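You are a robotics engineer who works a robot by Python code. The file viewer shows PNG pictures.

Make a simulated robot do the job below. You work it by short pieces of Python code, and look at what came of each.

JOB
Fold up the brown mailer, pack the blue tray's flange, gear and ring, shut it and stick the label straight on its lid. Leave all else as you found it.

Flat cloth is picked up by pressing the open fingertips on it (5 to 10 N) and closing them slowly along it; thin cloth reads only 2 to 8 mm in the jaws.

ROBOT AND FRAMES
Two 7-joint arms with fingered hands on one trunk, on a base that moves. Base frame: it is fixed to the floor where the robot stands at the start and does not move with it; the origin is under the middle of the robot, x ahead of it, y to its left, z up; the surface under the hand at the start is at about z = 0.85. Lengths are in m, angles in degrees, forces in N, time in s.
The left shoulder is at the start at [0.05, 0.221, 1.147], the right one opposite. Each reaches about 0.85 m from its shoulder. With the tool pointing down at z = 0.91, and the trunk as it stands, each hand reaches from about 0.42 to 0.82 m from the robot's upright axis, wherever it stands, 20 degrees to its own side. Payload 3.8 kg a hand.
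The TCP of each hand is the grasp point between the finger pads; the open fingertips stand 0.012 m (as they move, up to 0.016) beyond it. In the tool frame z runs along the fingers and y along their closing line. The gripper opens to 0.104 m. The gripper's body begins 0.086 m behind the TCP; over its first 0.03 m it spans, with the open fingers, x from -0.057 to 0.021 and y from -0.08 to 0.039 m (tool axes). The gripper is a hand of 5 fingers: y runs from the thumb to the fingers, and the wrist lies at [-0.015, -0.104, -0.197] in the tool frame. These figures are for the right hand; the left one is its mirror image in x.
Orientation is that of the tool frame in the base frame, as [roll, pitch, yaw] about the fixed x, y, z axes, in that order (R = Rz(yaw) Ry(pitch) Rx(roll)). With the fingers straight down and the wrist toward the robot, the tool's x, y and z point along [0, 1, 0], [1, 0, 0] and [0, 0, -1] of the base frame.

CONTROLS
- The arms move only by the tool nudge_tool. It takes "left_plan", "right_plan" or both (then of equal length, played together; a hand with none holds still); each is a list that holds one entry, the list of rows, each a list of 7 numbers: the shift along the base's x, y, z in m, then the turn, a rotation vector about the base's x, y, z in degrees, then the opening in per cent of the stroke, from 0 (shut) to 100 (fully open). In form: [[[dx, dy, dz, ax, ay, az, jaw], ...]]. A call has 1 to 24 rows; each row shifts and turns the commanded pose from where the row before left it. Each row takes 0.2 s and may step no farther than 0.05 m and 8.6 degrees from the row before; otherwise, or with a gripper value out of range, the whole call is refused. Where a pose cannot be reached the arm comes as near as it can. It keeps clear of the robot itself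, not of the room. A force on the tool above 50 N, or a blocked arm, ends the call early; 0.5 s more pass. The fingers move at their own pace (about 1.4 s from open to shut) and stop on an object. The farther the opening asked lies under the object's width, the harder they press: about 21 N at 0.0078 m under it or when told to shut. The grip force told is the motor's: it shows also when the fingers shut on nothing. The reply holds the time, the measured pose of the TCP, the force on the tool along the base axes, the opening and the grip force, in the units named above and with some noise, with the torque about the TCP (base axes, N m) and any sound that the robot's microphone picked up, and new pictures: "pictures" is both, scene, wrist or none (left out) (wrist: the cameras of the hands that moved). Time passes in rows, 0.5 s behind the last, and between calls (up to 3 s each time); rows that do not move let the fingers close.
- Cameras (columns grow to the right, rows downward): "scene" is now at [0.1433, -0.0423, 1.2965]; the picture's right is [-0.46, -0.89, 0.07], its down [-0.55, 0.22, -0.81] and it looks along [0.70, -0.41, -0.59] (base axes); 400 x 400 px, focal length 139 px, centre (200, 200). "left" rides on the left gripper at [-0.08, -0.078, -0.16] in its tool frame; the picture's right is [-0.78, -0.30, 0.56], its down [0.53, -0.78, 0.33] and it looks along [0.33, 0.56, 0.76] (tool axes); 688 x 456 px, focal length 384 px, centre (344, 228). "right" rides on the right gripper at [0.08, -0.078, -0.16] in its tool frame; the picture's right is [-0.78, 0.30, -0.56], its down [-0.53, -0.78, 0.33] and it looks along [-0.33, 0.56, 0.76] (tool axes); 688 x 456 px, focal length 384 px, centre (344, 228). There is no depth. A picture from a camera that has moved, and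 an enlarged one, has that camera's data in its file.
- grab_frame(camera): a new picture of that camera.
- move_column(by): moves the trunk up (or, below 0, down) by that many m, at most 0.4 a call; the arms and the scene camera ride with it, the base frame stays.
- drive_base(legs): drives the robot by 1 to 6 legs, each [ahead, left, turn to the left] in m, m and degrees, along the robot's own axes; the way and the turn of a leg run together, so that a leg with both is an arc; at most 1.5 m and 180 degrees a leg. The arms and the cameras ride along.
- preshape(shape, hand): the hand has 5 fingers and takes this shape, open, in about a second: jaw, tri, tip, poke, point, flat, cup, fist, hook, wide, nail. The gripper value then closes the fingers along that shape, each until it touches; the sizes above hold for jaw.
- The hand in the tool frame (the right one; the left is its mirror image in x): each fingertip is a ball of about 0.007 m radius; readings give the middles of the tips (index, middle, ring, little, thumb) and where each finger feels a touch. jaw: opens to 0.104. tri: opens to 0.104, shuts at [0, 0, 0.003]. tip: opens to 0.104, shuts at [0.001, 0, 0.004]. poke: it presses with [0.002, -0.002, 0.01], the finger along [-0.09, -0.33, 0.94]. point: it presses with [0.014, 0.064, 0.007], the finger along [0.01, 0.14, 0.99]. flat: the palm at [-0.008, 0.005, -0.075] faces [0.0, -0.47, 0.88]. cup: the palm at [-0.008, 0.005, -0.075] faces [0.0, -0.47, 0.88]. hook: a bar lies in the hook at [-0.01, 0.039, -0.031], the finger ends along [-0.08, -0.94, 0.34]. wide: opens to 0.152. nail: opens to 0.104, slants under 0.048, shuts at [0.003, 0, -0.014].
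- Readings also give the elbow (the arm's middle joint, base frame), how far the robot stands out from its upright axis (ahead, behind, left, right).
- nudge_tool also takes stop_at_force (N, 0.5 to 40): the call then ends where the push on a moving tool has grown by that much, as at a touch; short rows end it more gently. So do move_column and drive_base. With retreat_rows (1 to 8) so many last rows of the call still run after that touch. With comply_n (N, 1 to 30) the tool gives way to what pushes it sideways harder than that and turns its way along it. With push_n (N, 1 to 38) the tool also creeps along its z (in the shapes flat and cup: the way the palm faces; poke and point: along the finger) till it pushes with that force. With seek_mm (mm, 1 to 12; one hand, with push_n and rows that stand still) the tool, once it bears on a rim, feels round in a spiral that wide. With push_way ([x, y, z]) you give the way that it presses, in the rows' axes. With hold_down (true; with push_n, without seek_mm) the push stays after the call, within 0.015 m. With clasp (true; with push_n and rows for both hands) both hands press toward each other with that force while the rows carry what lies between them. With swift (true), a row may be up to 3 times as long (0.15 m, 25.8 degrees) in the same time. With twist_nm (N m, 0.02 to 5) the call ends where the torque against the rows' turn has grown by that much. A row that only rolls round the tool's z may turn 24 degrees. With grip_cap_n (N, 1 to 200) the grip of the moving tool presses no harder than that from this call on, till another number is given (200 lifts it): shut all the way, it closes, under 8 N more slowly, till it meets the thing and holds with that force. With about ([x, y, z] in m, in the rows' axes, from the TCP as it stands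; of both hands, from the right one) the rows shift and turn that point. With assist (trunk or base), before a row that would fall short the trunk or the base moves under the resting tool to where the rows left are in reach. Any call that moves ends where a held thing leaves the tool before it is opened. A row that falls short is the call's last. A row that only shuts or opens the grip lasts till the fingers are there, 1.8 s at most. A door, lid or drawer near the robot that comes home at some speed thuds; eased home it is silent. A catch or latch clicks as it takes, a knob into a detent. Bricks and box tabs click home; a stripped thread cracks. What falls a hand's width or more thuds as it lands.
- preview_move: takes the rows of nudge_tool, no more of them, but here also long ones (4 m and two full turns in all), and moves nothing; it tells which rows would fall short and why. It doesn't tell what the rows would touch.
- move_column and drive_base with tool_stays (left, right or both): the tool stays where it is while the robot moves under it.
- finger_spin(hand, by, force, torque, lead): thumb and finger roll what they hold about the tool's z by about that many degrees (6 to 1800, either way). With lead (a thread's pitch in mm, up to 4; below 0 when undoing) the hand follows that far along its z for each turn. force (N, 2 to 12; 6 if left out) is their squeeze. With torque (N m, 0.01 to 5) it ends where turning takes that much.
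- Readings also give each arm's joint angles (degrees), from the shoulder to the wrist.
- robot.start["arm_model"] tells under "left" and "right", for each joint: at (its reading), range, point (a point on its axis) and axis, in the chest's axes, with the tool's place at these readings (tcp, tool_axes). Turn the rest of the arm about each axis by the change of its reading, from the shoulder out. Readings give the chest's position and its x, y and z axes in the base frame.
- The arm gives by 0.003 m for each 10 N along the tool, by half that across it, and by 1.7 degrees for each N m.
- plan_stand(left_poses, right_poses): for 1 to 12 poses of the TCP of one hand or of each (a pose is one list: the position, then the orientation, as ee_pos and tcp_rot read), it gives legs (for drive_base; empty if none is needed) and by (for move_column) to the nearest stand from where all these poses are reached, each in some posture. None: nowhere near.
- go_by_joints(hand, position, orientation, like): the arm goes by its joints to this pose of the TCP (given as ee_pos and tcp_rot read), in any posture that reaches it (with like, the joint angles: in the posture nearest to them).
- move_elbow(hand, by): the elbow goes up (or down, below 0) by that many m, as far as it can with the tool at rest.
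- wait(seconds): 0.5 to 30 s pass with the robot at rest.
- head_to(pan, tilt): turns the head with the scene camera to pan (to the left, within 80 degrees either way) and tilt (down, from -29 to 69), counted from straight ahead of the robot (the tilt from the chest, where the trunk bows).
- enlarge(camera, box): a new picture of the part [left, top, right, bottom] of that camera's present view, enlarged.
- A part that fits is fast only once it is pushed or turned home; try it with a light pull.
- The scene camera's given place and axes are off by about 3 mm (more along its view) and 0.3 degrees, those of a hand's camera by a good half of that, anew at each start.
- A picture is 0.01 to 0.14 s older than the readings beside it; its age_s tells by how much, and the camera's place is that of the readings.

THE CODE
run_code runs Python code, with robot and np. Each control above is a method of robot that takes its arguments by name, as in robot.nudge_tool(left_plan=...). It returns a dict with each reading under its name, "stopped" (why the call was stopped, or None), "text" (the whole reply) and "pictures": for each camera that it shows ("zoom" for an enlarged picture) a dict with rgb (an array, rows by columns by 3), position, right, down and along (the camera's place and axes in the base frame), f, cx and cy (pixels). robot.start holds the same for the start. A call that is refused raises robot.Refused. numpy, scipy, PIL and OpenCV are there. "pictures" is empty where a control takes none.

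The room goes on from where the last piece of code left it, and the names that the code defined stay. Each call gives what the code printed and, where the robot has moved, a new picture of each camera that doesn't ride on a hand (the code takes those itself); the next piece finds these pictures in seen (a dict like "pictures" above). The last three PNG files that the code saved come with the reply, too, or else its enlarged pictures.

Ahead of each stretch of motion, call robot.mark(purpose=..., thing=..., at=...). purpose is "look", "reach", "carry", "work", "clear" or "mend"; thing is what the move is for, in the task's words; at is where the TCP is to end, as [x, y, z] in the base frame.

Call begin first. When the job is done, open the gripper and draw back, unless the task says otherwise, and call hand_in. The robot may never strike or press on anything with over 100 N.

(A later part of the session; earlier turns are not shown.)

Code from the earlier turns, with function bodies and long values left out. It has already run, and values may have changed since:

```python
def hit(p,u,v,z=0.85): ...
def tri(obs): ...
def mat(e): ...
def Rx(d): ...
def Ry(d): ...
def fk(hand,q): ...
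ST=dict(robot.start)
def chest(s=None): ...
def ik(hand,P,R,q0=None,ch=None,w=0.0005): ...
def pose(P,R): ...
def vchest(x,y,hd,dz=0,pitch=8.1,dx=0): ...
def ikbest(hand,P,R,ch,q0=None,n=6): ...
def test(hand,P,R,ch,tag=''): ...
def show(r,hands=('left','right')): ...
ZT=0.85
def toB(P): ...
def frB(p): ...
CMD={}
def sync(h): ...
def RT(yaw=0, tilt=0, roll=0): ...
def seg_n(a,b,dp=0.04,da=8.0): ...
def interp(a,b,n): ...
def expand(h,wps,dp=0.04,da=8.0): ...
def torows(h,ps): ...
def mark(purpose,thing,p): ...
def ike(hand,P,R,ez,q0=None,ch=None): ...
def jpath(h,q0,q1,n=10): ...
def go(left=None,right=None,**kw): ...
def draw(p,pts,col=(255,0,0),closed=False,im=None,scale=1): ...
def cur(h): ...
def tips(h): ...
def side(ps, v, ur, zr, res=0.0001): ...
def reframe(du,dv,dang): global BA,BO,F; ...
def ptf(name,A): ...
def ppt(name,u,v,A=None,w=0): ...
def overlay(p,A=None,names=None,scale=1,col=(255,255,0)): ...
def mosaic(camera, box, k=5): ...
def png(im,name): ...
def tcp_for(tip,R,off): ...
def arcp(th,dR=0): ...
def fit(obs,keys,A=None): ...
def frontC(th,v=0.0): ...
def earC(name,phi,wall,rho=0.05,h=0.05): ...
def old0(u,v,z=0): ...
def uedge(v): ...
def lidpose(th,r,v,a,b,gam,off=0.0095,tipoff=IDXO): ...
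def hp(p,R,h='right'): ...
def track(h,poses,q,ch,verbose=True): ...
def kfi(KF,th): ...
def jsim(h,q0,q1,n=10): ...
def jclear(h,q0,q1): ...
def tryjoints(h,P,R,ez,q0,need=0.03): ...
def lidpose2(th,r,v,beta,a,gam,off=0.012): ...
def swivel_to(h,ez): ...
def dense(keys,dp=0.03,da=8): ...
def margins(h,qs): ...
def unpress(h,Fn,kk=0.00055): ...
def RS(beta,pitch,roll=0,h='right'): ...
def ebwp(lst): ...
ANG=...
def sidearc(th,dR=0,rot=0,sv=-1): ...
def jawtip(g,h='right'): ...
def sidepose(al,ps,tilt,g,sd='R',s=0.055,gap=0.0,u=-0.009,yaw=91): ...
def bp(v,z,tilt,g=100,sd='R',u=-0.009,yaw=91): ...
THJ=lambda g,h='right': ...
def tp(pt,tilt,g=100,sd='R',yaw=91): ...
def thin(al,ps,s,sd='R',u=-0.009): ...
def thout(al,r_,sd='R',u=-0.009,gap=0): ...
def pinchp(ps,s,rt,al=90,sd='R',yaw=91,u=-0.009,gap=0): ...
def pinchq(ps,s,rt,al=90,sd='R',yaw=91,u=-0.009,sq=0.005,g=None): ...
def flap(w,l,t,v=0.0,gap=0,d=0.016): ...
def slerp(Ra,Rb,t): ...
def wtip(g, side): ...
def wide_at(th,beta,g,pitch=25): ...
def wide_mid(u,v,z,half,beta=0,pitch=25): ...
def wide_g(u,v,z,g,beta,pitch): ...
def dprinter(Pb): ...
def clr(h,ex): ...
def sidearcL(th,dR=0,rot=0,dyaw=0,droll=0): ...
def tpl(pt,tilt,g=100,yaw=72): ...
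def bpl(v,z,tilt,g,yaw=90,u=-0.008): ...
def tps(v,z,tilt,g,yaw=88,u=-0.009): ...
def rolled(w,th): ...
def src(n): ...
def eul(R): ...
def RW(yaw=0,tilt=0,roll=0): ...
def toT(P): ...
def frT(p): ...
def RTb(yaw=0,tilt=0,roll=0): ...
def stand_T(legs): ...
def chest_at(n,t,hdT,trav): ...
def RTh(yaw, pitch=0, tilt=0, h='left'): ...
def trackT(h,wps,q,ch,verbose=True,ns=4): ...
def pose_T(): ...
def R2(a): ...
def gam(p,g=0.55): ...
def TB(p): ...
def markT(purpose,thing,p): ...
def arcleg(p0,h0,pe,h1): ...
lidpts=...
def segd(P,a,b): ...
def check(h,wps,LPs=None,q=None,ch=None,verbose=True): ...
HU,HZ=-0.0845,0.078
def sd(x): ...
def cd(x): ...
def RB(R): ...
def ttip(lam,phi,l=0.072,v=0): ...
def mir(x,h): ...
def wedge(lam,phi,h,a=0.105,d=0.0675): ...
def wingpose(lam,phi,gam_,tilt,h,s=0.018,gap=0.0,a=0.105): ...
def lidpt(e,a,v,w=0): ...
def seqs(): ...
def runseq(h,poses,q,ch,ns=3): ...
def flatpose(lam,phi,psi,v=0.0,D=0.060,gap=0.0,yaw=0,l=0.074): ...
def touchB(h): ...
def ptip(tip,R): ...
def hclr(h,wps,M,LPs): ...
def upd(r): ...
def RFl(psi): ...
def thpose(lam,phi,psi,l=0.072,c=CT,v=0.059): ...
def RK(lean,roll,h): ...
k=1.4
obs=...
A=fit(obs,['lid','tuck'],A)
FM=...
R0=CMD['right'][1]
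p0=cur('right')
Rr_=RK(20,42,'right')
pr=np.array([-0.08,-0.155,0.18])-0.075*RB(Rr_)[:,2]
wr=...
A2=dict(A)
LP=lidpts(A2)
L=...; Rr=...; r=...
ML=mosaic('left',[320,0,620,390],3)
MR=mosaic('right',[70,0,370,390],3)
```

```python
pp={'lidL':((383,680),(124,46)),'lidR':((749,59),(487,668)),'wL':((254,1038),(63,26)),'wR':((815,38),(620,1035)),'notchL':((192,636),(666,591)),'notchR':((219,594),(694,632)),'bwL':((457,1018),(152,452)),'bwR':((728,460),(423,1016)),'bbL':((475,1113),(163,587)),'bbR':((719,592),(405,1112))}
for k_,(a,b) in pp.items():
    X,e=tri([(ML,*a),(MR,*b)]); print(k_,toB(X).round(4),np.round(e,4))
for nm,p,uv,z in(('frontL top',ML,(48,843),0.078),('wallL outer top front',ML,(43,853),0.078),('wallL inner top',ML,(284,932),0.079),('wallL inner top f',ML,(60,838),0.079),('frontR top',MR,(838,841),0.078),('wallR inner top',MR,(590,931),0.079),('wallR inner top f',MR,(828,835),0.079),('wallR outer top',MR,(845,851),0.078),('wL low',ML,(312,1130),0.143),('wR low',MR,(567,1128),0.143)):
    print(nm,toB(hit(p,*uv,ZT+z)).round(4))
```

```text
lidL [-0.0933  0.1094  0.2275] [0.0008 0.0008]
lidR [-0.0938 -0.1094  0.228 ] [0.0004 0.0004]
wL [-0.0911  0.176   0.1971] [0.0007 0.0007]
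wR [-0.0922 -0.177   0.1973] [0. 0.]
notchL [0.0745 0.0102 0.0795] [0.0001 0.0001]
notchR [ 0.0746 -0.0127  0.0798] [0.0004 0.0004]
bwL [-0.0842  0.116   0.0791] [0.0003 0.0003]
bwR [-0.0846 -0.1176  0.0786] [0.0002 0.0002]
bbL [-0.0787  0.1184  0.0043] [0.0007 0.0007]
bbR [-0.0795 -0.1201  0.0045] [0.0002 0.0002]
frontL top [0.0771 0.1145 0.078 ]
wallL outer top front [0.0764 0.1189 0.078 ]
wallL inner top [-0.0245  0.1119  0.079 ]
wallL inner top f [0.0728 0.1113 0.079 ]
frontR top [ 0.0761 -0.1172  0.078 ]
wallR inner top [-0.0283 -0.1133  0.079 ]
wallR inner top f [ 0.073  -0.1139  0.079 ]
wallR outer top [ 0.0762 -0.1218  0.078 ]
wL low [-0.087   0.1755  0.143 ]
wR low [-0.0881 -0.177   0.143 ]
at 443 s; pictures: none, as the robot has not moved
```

```python
reframe(0,-0.0008,0); HZ=0.079; VW=0.110
from scipy.optimize import brentq
def trim(g):
    g=g/100; yI=0.007+0.052*g; yT=0.008+0.0515*g; b=0.02*(1-g)+0.003*g
    M=[[0.0086,yI,0.0035,.0075],[0.009,yI+0.55*b,-0.016,.009],[0.01,yI+b,-0.042,.0095],[0.012,0.028,-0.082,.011],
       [-0.0084,yI,0.004,.0075],[-0.0084,yI+0.55*b,-0.016,.009],[-0.008,yI+b,-0.044,.0095],[-0.008,0.03,-0.085,.011],
       [0,-yT,0.0025,.0078],[0,-yT-0.012*(1-g)-0.002,-0.018,.0105],[0.002,-0.045-0.012*g,-0.045,.014],[0.003,-0.05,-0.09,.018],
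       [-0.028,0.028,-0.04,.009],[-0.045,0.02,-0.05,.009],[-0.024,-0.007,-0.052,.008],[-0.045,-0.01,-0.09,.013],[0.005,-0.005,-0.095,.018]]
    return np.array(M)
def thumbC(lam,phi,d,a,h,r=0.0088):
    sg=-1 if h=='right' else 1; f=d*sd(phi)-r*cd(phi)
    return np.array([HU+a*sd(lam)+f*cd(lam),sg*(VW+d*cd(phi)+r*sd(phi)),HZ+a*cd(lam)-f*sd(lam)])
def forkroll(phi,lean,g,sep=0.0155):
    M=trim(g); v=M[0,:3]-M[8,:3]; n=np.array([cd(phi),sd(phi),0])
    return brentq(lambda ro:(RB(RK(lean,ro,'right'))@v)@n-sep,phi,phi+85)
def wpose(h,lam,phi,d,a,lean,roll,g,r=0.0088,back=0.0):
    R=RK(lean,roll,h); return (tcp_for(thumbC(lam,phi,d,a,h,r),R,trim(g)[8,:3])-back*RB(R)[:,2],R,g)
print([(p,round(forkroll(p,20,18))) for p in(0,15,30,45,55)])
LAM=-3.5
K=[(LAM,0,0.057,0.094,20,34,18,0.0115,0.045),(LAM,0,0.057,0.094,20,34,18,0.0115,0)]
K+=[(LAM-0.5,p,0.057,0.094,20,forkroll(p,20,18),18,0.0088,0) for p in(0,18,36,55)]
K+=[(LAM,67,0.052,0.094,24,72,32,0.0088,0),(LAM,79,0.047,0.094,29,42,32,0.0088,0),(LAM,90,0.042,0.094,33,14,32,0.0088,0),(LAM,101,0.038,0.094,35,-8,32,0.0088,0)]
K+=[(l,101,0.038,0.094,35,-8,32,0.0088,0) for l in(15,32,50)]
def bodypts():
    out=[]
    for u in np.arange(-0.078,0.079,0.005):
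        for v in(0.113,0.121):
            for s in(1,-1): out.append([u,s*v,0.079])
    for v in np.arange(-0.118,0.119,0.005): out.append([0.076,v,0.079])
    return np.array(out)
BP=bodypts()
for k_ in K:
    p,R,g=wpose('right',*k_); M=trim(g); pts=p+M[:,:3]@RB(R).T
    A2=dict(A); A2.update(lid=k_[0]+5.5,tuck=63,wingL=k_[1],wingR=k_[1])
    o=[]
    for P in(lidpts(A2,('lid','tuck')),lidpts(A2,('wingR',)),BP):
        d=np.array([np.linalg.norm(P-x,axis=1).min() for x in pts])-M[:,3]; i=np.argsort(d)[:3]; o.append([(int(j),round(float(d[j])*1000)) for j in i])
    print(np.round(k_[:2]),round(k_[5]),p.round(3),o)
for h in('left','right'):
    ps=[(cur(h),CMD[h][1])]+[wpose(h,*k_)[:2] for k_ in K]
    qs,er,el=runseq(h,ps,np.array(ST[h+'_joint angles']),chest()); print(h,'err',er.max().round(4),'min',qs.min(0).round(0),'max',qs.max(0).round(0),'elbz',el[:,2].min().round(2))
```

```text
[(0, 49), (15, 63), (30, 78), (45, 92), (55, 102)]
[-4.  0.] 34 [-0.087 -0.174  0.22 ] [[(0, 42), (1, 45), (2, 53)], [(8, 13), (0, 16), (4, 21)], [(4, 139), (0, 140), (8, 143)]]
[-4.  0.] 34 [-0.087 -0.159  0.178] [[(0, 26), (1, 30), (2, 36)], [(8, 4), (0, 4), (9, 10)], [(4, 94), (0, 96), (8, 99)]]
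[-4.  0.] 49 [-0.089 -0.156  0.179] [[(0, 20), (1, 22), (2, 27)], [(0, 0), (8, 1), (9, 6)], [(4, 95), (0, 97), (8, 98)]]
[-4. 18.] 66 [-0.075 -0.153  0.181] [[(0, 21), (2, 21), (1, 21)], [(0, 1), (8, 1), (1, 4)], [(4, 97), (8, 97), (0, 99)]]
[-4. 36.] 83 [-0.063 -0.146  0.183] [[(2, 15), (1, 21), (6, 21)], [(0, 1), (8, 1), (1, 2)], [(8, 96), (4, 98), (0, 99)]]
[-4. 55.] 102 [-0.053 -0.135  0.184] [[(2, 8), (6, 9), (1, 18)], [(1, 0), (0, 0), (8, 1)], [(8, 93), (0, 99), (4, 100)]]
[-4. 67.] 72 [-0.038 -0.118  0.187] [[(2, 7), (6, 17), (3, 18)], [(8, 1), (9, 15), (14, 26)], [(8, 90), (9, 106), (4, 106)]]
[-4. 79.] 42 [-0.028 -0.114  0.186] [[(3, 28), (2, 29), (9, 40)], [(8, 1), (9, 15), (4, 20)], [(8, 89), (4, 101), (9, 103)]]
[-4. 90.] 14 [-0.025 -0.115  0.181] [[(10, 29), (9, 29), (8, 35)], [(8, 1), (9, 11), (0, 14)], [(8, 89), (4, 90), (0, 100)]]
[ -4. 101.] -8 [-0.027 -0.116  0.175] [[(10, 16), (9, 22), (8, 31)], [(8, 1), (9, 7), (10, 13)], [(4, 79), (8, 88), (0, 89)]]
[ 15 101] -8 [ 0.002 -0.116  0.16 ] [[(10, 10), (9, 17), (8, 31)], [(8, 1), (9, 6), (10, 10)], [(4, 63), (8, 73), (0, 74)]]
[ 32 101] -8 [ 0.023 -0.116  0.138] [[(10, 10), (9, 14), (8, 31)], [(8, 1), (9, 5), (10, 11)], [(4, 42), (8, 51), (0, 52)]]
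[ 50 101] -8 [ 0.037 -0.116  0.11 ] [[(10, 11), (9, 12), (2, 22)], [(8, 1), (9, 5), (0, 11)], [(4, 13), (8, 23), (0, 24)]]
left err 0.0 min [ 46.  35. -59.  63.  57. -85. -86.] max [ 59.  66. -49. 109. 115. -37.  65.] elbz 0.3
right err 0.0 min [ 22.  23. -29.  64.  44. -94. -83.] max [ 50.  50. -17. 110.  97. -57.  47.] elbz 0.23
at 443 s; pictures: none, as the robot has not moved
```

```python
sync('left'); sync('right'); CMD['left'][2]=CMD['right'][2]=100
W={h:[wpose(h,*K[0])+(3,),(None,None,18,1)] for h in('left','right')}
mark('reach','mailer wings',wpose('right',*K[1])[0])
r=go(left=W['left'],right=W['right'],grip_cap_n=20)
for h in('left','right'): print(h,ST[h+'_fingertips'][0],ST[h+'_fingertips'][1],ST[h+'_fingertips'][4])
ok=True
for h in('left','right'):
    t=tips(h); print(h,t[[0,1,4],0]); ok&=(t[4,0]<-0.0905-0.0088) and (min(t[0,0],t[1,0])>-0.0905+0.0085)
if ok:
    r=go(left=[wpose('left',*K[1])+(3,)],right=[wpose('right',*K[1])+(3,)]); print(touchB('left'),touchB('right'))
L=robot.grab_frame(camera='left')['pictures']['left']; Rr=robot.grab_frame(camera='right')['pictures']['right']
A.update(lid=2,tuck=63)
png(overlay(L,A,scale=1.4),'a.png'); png(overlay(Rr,A,scale=1.4),'b.png')
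```

```text
t 444.2 stopped: None
  >> left joints allow a turn about the tool's z of: [170.0, -170.0]
  >> right joints allow a turn about the tool's z of: [170.0, -170.0]
  >> stops so far: 1
left box [-0.0881  0.1747  0.219 ] F(box) [ 0.5  0.4 -0.1] w 0.0232 g 1.8 tri q [50.5, 66.6, -53.1, 109.1, 90.0, -44.5, 2.7] elb [-0.45  0.48  0.37]
    left joints allow a turn about the tool's z of [170.0, -170.0]
    idx [-0.0771  0.1564  0.2206] thumb [-0.1046  0.1838  0.212 ]
right box [-0.0882 -0.1764  0.2189] F(box) [ 0.8 -0.   0.6] w 0.0246 g 2.0 tri q [24.8, 50.0, -17.4, 109.8, 76.1, -63.7, -0.7] elb [-0.46 -0.44  0.28]
    right joints allow a turn about the tool's z of [170.0, -170.0]
    idx [-0.0773 -0.1585  0.221 ] thumb [-0.1049 -0.1855  0.212 ]
    left cmd-meas mm [ 0.7 -0.5  1.1] deg 0.3
    right cmd-meas mm [0.8 2.2 1.2] deg 0.3
left [-0.0086, 0.019, 0.0048] [0.0086, 0.0194, 0.0036] [-0.0001, -0.0198, 0.0034]
right [0.0083, 0.0189, 0.0041] [-0.0094, 0.0191, 0.0044] [0.0004, -0.0199, 0.0034]
left [-0.07712136 -0.06720184 -0.10459694]
right [-0.07732343 -0.06718038 -0.10491429]
t 445.3 stopped: None
  >> left joints allow a turn about the tool's z of: [170.0, -160.0]
  >> right joints allow a turn about the tool's z of: [160.0, -170.0]
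  >> stops so far: 1
left box [-0.0879  0.1576  0.1758] F(box) [-0.8  0.4  0. ] w 0.018 g 0.0 tri q [47.2, 63.4, -55.6, 107.5, 85.0, -40.2, 3.2] elb [-0.44  0.47  0.35]
    left joints allow a turn about the tool's z of [170.0, -160.0]
    idx [-0.0789  0.1405  0.1771] thumb [-0.1039  0.1664  0.1692]
right box [-0.0903 -0.1604  0.1741] F(box) [ 0.8 -0.1  0.4] w 0.0204 g 0.0 tri q [21.4, 47.6, -20.2, 108.5, 72.3, -59.1, -2.4] elb [-0.46 -0.43  0.26]
    right joints allow a turn about the tool's z of [160.0, -170.0]
    idx [-0.0818 -0.1443  0.1762] thumb [-0.1053 -0.1696  0.1684]
    left cmd-meas mm [0.5 1.2 2. ] deg 0.2
    right cmd-meas mm [2.9 1.7 3.7] deg 0.3
[] []
at 445 s; pictures: scene, a.png, b.png
```

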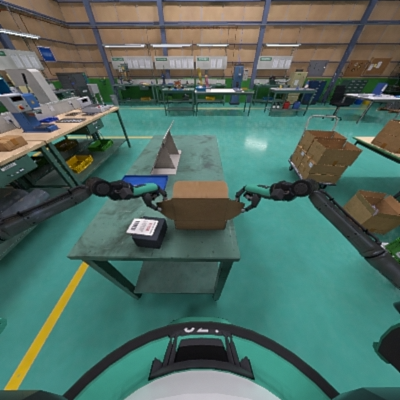

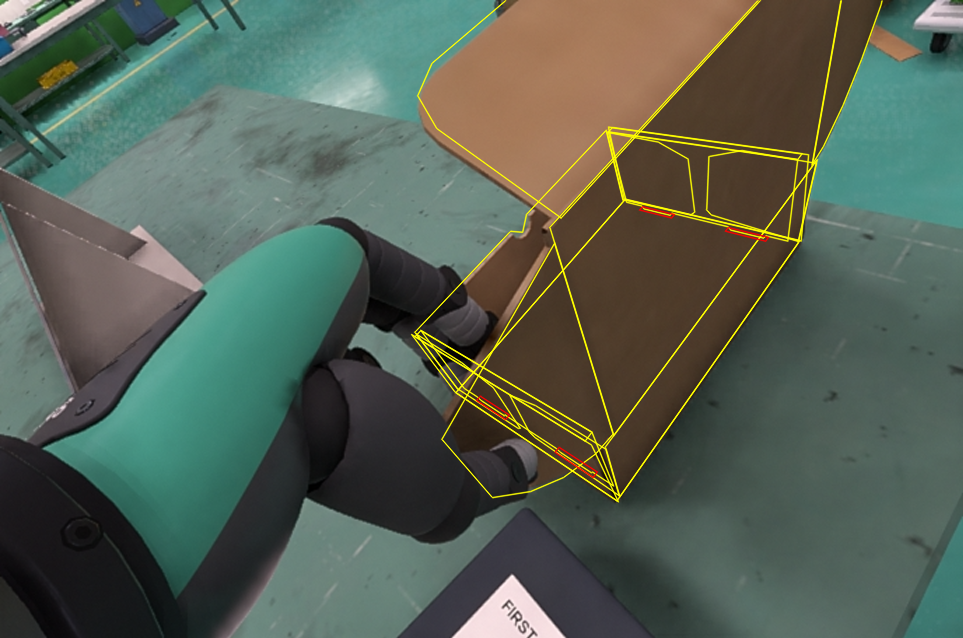

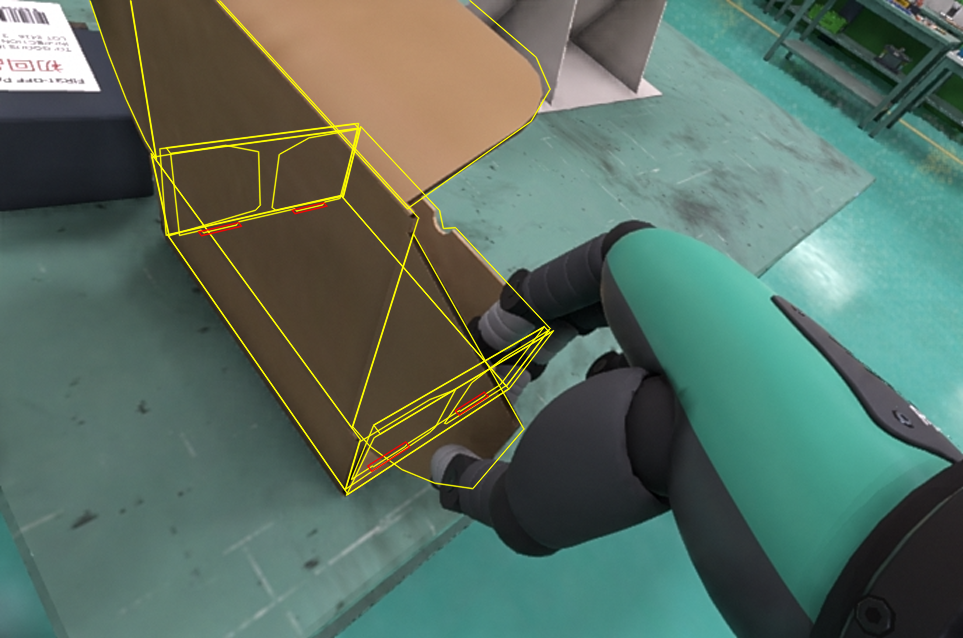

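```python
OFF={'left':np.array([0.0,0.0,0.001]),'right':np.array([0.0015,0.002,0.002])}
def WP(h,ks,n=1):
    out=[]
    for k_ in ks:
        p,R,g=wpose(h,*k_); out.append((p+OFF[h],R,g,n))
    return out
mark('work','mailer wings',wpose('right',*K[5])[0])
r=go(left=WP('left',K[2:6],3),right=WP('right',K[2:6],3)); print(touchB('left'),touchB('right'))
for h in('left','right'): print(h,ST[h+'_fingertips'][0],ST[h+'_fingertips'][1],ST[h+'_fingertips'][4],ST[h+'_wrist_torque'])
L=robot.grab_frame(camera='left')['pictures']['left']; Rr=robot.grab_frame(camera='right')['pictures']['right']
A.update(lid=1.5,wingL=55,wingR=55)
png(overlay(L,A,scale=1.4),'a.png'); png(overlay(Rr,A,scale=1.4),'b.png')
SM=mosaic('scene',[150,160,250,240],6); png(overlay(SM,A,scale=1.8),'c.png')
```

```text
t 449.0 stopped: None
  >> left joints allow a turn about the tool's z of: [80.0, -240.0]
  >> right joints allow a turn about the tool's z of: [240.0, -90.0]
  >> stops so far: 1
left box [-0.0532  0.136   0.184 ] F(box) [ 0.   1.2 -0.7] w 0.0183 g 0.0 tri q [59.4, 34.8, -50.6, 63.1, 114.1, -84.8, -85.7] elb [-0.34  0.37  0.33]
    left_touch [[-0.0165, 0.0255, -0.0236], None, None, None, [0.0057, -0.0121, 0.0039]]
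    left joints allow a turn about the tool's z of [80.0, -240.0]
    idx [-0.0651  0.1206  0.1846] thumb [-0.0505  0.1508  0.1752]
right box [-0.0525 -0.1339  0.1825] F(box) [-1.4  0.1  1.3] w 0.0194 g 2.4 tri q [50.5, 27.9, -29.8, 64.1, 97.7, -93.9, -83.2] elb [-0.34 -0.34  0.29]
    right_touch [[0.0161, 0.0253, -0.0221], None, None, None, [-0.0039, -0.0129, 0.0041]]
    right joints allow a turn about the tool's z of [240.0, -90.0]
    idx [-0.0643 -0.1187  0.1837] thumb [-0.0498 -0.1491  0.1739]
    left cmd-meas mm [ 0.2 -1.1  0.8] deg 0.4
    right cmd-meas mm [0.9 1.  3.3] deg 0.2
[array([-0.0744,  0.1236,  0.2137]), None, None, None, array([-0.0453,  0.1447,  0.1767])] [array([-0.0734, -0.1212,  0.2106]), None, None, None, array([-0.046 , -0.1436,  0.1746])]
left [-0.0087, 0.0167, 0.0047] [0.0094, 0.0158, 0.0039] [-0.0007, -0.0171, 0.0032] [0.05, -0.04, 0.07]
right [0.0086, 0.0168, 0.004] [-0.0096, 0.015, 0.005] [0.0009, -0.0174, 0.0029] [0.07, 0.01, -0.07]
at 449 s; pictures: scene, a.png, b.png, c.png
```

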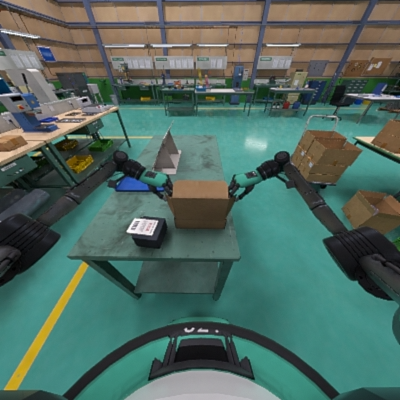

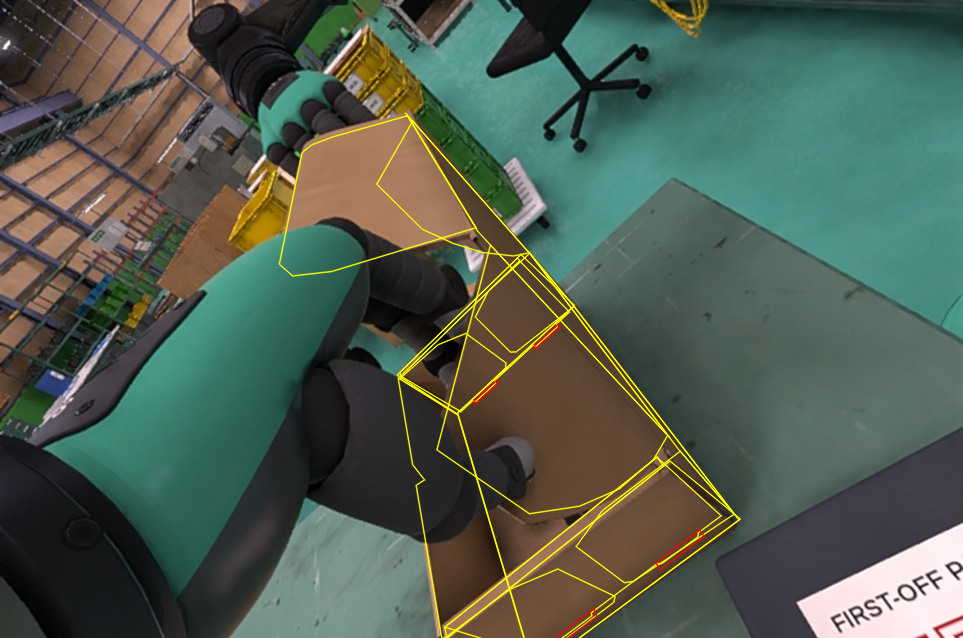

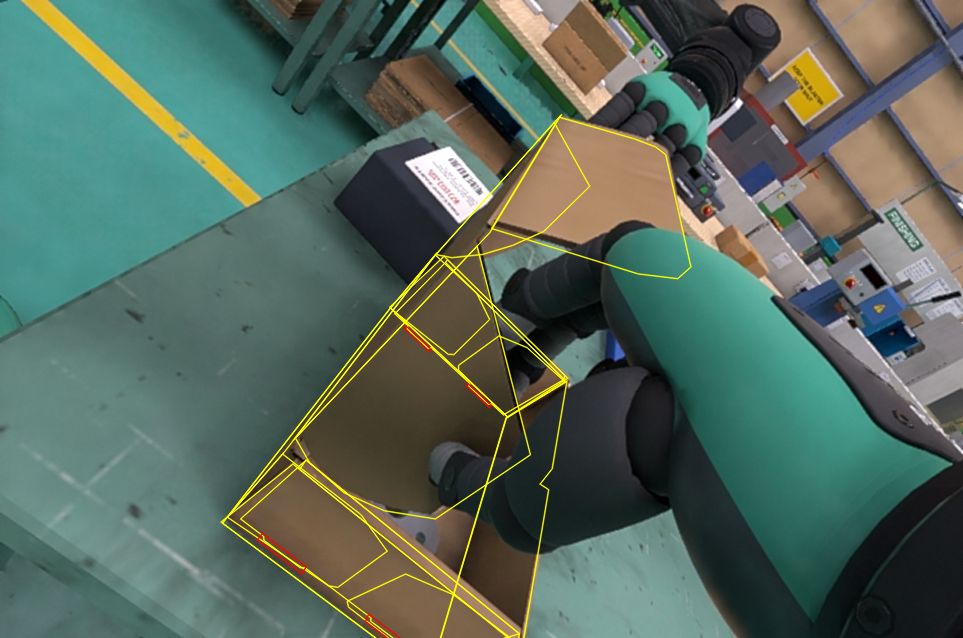

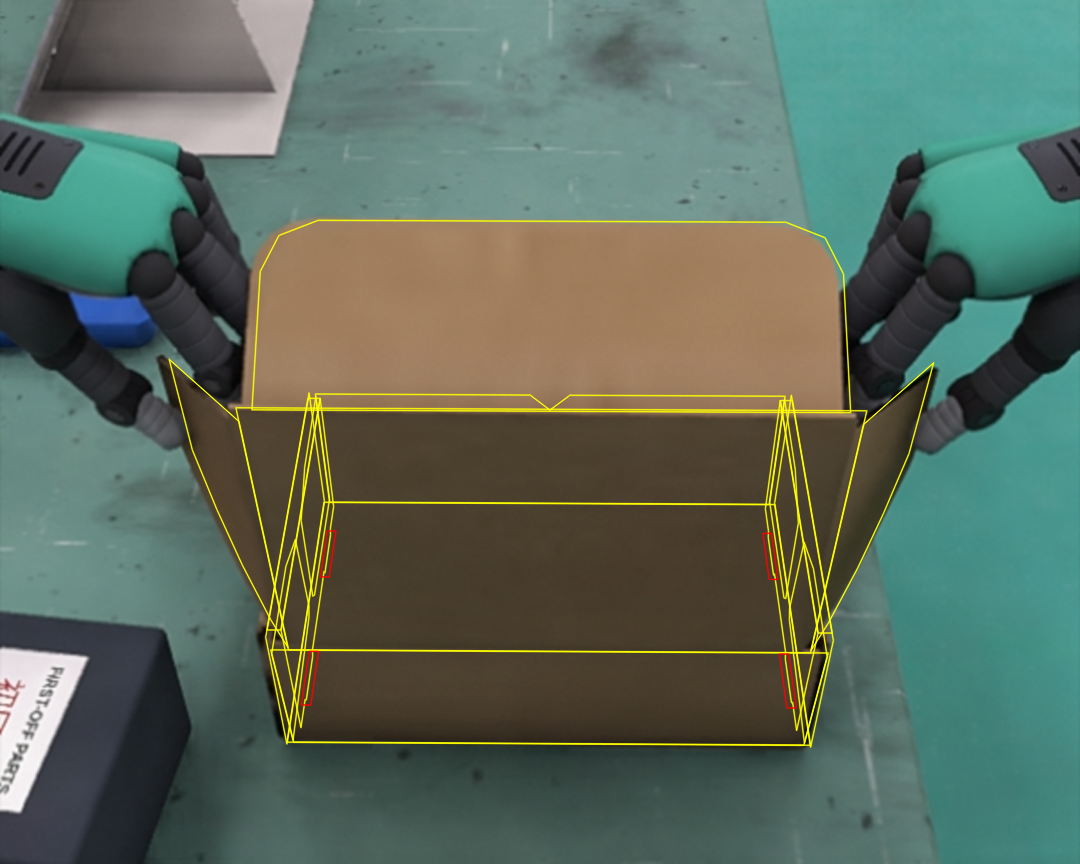

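```python
OFF={'left':np.array([0.0,0.0,0.001]),'right':np.array([0.0,0.0015,0.002])}
mark('work','mailer wings',wpose('right',*K[9])[0])
r=go(left=WP('left',K[6:10],3),right=WP('right',K[6:10],3)); print(touchB('left'),touchB('right'))
L=robot.grab_frame(camera='left')['pictures']['left']; Rr=robot.grab_frame(camera='right')['pictures']['right']
A.update(lid=2,wingL=101,wingR=101)
png(overlay(L,A,scale=1.4),'a.png'); png(overlay(Rr,A,scale=1.4),'b.png')
SM=mosaic('scene',[150,160,250,240],6); png(overlay(SM,A,scale=1.8),'c.png')
```

```text
t 452.6 stopped: None
  >> left joints allow a turn about the tool's z of: [30.0, -140.0]
  >> right joints allow a turn about the tool's z of: [140.0, -130.0]
  >> stops so far: 1
left box [-0.0262  0.1161  0.1771] F(box) [-0.5  2.2 -0.4] w 0.0309 g 0.1 tri q [56.3, 51.6, -63.5, 100.8, 59.1, -47.1, 67.2] elb [-0.39  0.43  0.34]
    left_touch [None, None, None, None, [-0.0052, -0.026, 0.0118]]
    left joints allow a turn about the tool's z of [30.0, -140.0]
    idx [-0.0011  0.1091  0.1773] thumb [-0.0492  0.1102  0.1769]
right box [-0.027  -0.1168  0.1757] F(box) [ 0.6 -2.1 -1.4] w 0.0327 g 0.0 tri q [30.1, 34.6, -26.2, 101.9, 47.0, -65.1, 50.4] elb [-0.41 -0.38  0.24]
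    right_touch [None, None, None, None, [0.0038, -0.0258, 0.0119]]
    right joints allow a turn about the tool's z of [140.0, -130.0]
    idx [-0.0031 -0.111   0.1754] thumb [-0.0491 -0.1119  0.1751]
    left cmd-meas mm [-0.9 -0.5 -0.8] deg 0.2
    right cmd-meas mm [-0.1  2.7  1.6] deg 0.5
[None, None, None, None, array([-0.0512,  0.1021,  0.1725])] [None, None, None, None, array([-0.0521, -0.1041,  0.1701])]
at 453 s; pictures: scene, a.png, b.png, c.png
```

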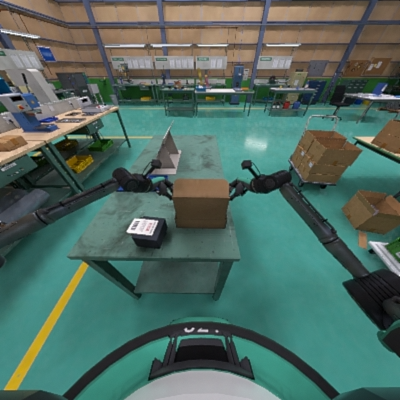

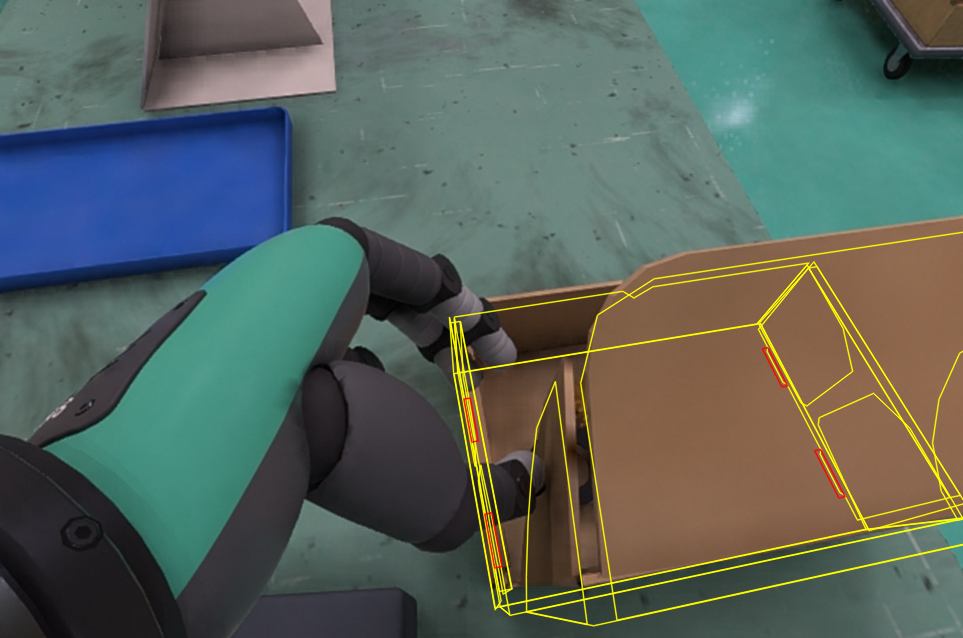

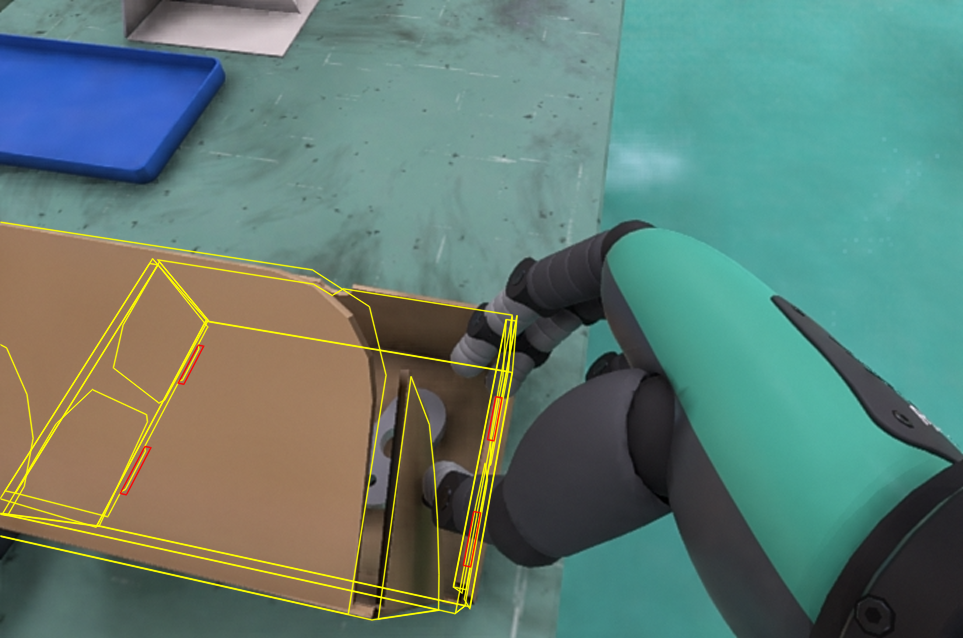

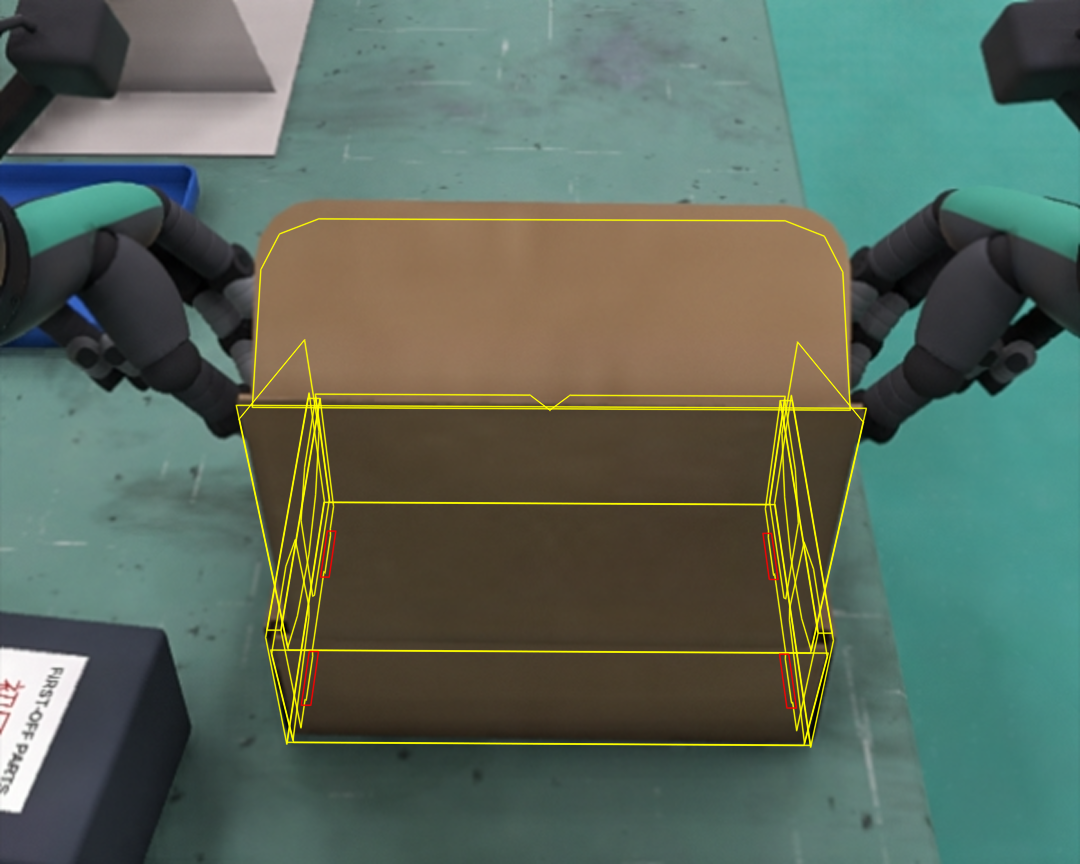

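```python
k=1.4
obs=[('lid',-0.304,0.1095,L,582/k,583/k),('lid',-0.304,-0.1095,Rr,374/k,612/k),('wingL',-0.273,0.177,L,569/k,360/k),('wingR',-0.273,-0.177,Rr,404/k,371/k),('front',0.154,-0.012,Rr,353/k,286/k),('lid',-0.304,0.1095,SM,238/1.8,397/1.8),('lid',-0.304,-0.1095,SM,862/1.8,406/1.8)]
A['front']=91; ANG['front']=91
A3=fit(obs,['du','dv','yaw','lid','wingL','wingR'],A)
ZL=mosaic('left',[300,180,500,456],4); ZR=mosaic('right',[200,180,400,456],4)
png(np.hstack([overlay(dict(ZL,rgb=gam(ZL,0.7)),A3),overlay(dict(ZR,rgb=gam(ZR,0.7)),A3)]),'a.png'); png(overlay(SM,A3,scale=1.8),'b.png')
```

```text
{'du': 0.0074, 'dv': -0.0027, 'yaw': -1.7019, 'lid': 1.0823, 'wingL': 104.9629, 'wingR': 104.8207} rms 1.71
at 453 s; pictures: a.png, b.png
```

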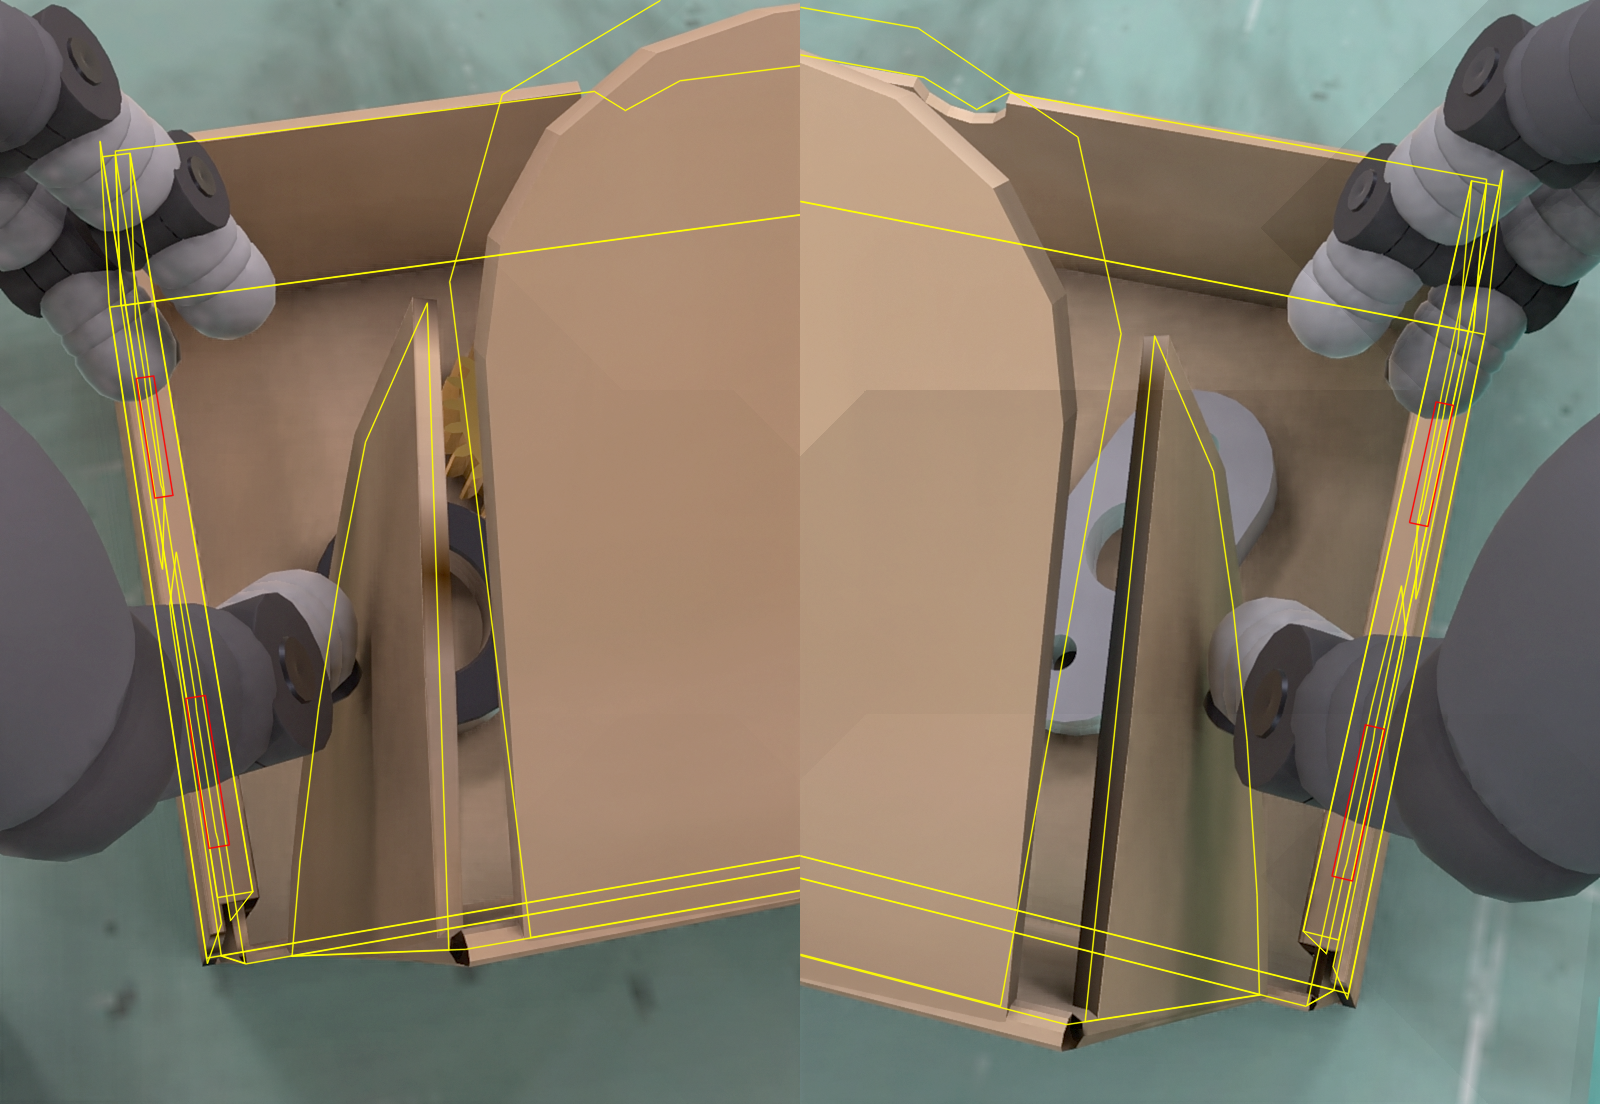

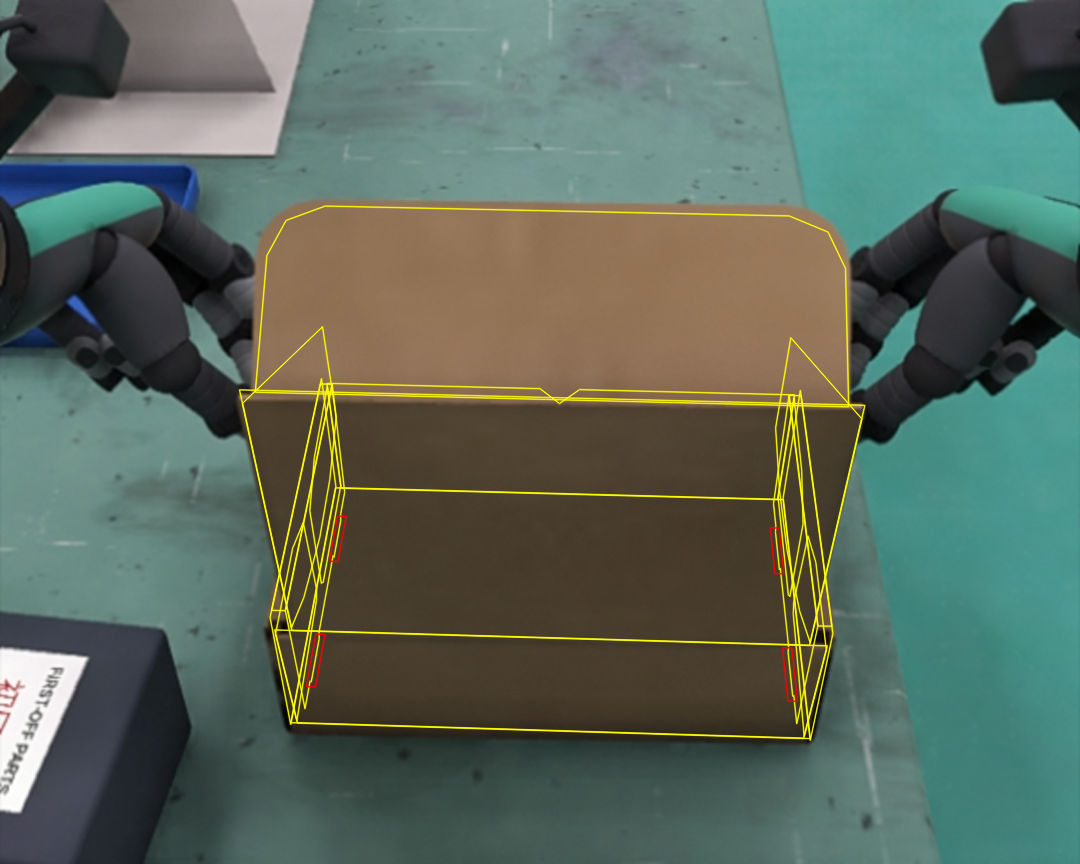

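```python
reframe(0.0063,-0.002,-1.3); A.update(lid=1.3,wingL=105,wingR=105,tuck=66); LAM=-4.2
st={}
for h in('left','right'):
    T=tips(h)[4]; rel=T-[HU,0,HZ]; a_=rel[0]*sd(LAM)+rel[2]*cd(LAM); f_=rel[0]*cd(LAM)-rel[2]*sd(LAM)
    d_=(f_+0.009*cd(104))/sd(104); st[h]=(a_,d_); print(h,T.round(4),a_,d_,thumbC(LAM,104,d_,a_,h).round(4),(cur(h)-toB(ST[h+'_ee_pos'])).round(4))
OFF={'left':np.array([0.0,-0.0003,0.0]),'right':np.array([0.0,0.0015,0.001])}
def KK(h,lam,phi,da,lean=20,roll=-4): return (lam,phi,st[h][1],st[h][0]+da,lean,roll,32,0.0085,0)
W={h:WP(h,[KK(h,LAM,96,0)],3)+WP(h,[KK(h,LAM+7,98,-0.002),KK(h,LAM+15,100,-0.004)],2) for h in('left','right')}
mark('work','mailer lid',WP('right',[KK('right',50,104,-0.004)])[0][0])
r=go(left=W['left'],right=W['right']); print(touchB('left'),touchB('right'))
L=robot.grab_frame(camera='left')['pictures']['left']; Rr=robot.grab_frame(camera='right')['pictures']['right']
A.update(lid=LAM+15+5.5,wingL=100,wingR=100)
png(overlay(L,A,scale=1.4),'a.png'); png(overlay(Rr,A,scale=1.4),'b.png')
SM=mosaic('scene',[150,160,250,240],6); png(overlay(SM,A,scale=1.8),'c.png')
```

```text
left [-0.0581  0.1109  0.1769] 0.09572236794904605 0.0323233734460735 [-0.0581  0.1107  0.1769] [-0.0009 -0.0005 -0.0008]
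right [-0.0529 -0.1111  0.1751] 0.09353445845523806 0.03746038352423637 [-0.053  -0.1095  0.1751] [-0.0001  0.0027  0.0016]
t 454.7 stopped: None
  >> left joints allow a turn about the tool's z of: [110.0, -120.0]
  >> right joints allow a turn about the tool's z of: [120.0, -110.0]
  >> stops so far: 1
left box [-0.0098  0.115   0.1645] F(box) [0.  1.6 0.8] w 0.0311 g 0.1 tri q [62.2, 43.3, -67.4, 93.8, 52.0, -56.4, 59.7] elb [-0.37  0.4   0.34]
    left_touch [None, None, None, None, [-0.0046, -0.028, 0.0085]]
    left joints allow a turn about the tool's z of [110.0, -120.0]
    idx [0.0148 0.1066 0.1634] thumb [-0.0362  0.1115  0.1616]
right box [-0.0087 -0.1154  0.1606] F(box) [-1.6 -0.8 -0.1] w 0.0341 g 0.0 tri q [38.8, 31.1, -34.9, 96.1, 36.1, -71.0, 47.4] elb [-0.38 -0.36  0.25]
    right_touch [None, None, None, None, [0.0053, -0.0283, 0.0085]]
    right joints allow a turn about the tool's z of [120.0, -110.0]
    idx [ 0.0149 -0.1083  0.1592] thumb [-0.0334 -0.1133  0.1576]
    left cmd-meas mm [-0.4 -0.1  0.1] deg 0.2
    right cmd-meas mm [3.1 2.5 1.9] deg 0.3
[None, None, None, None, array([-0.0374,  0.1059,  0.1588])] [None, None, None, None, array([-0.0366, -0.1058,  0.1551])]
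at 455 s; pictures: scene, a.png, b.png, c.png
```

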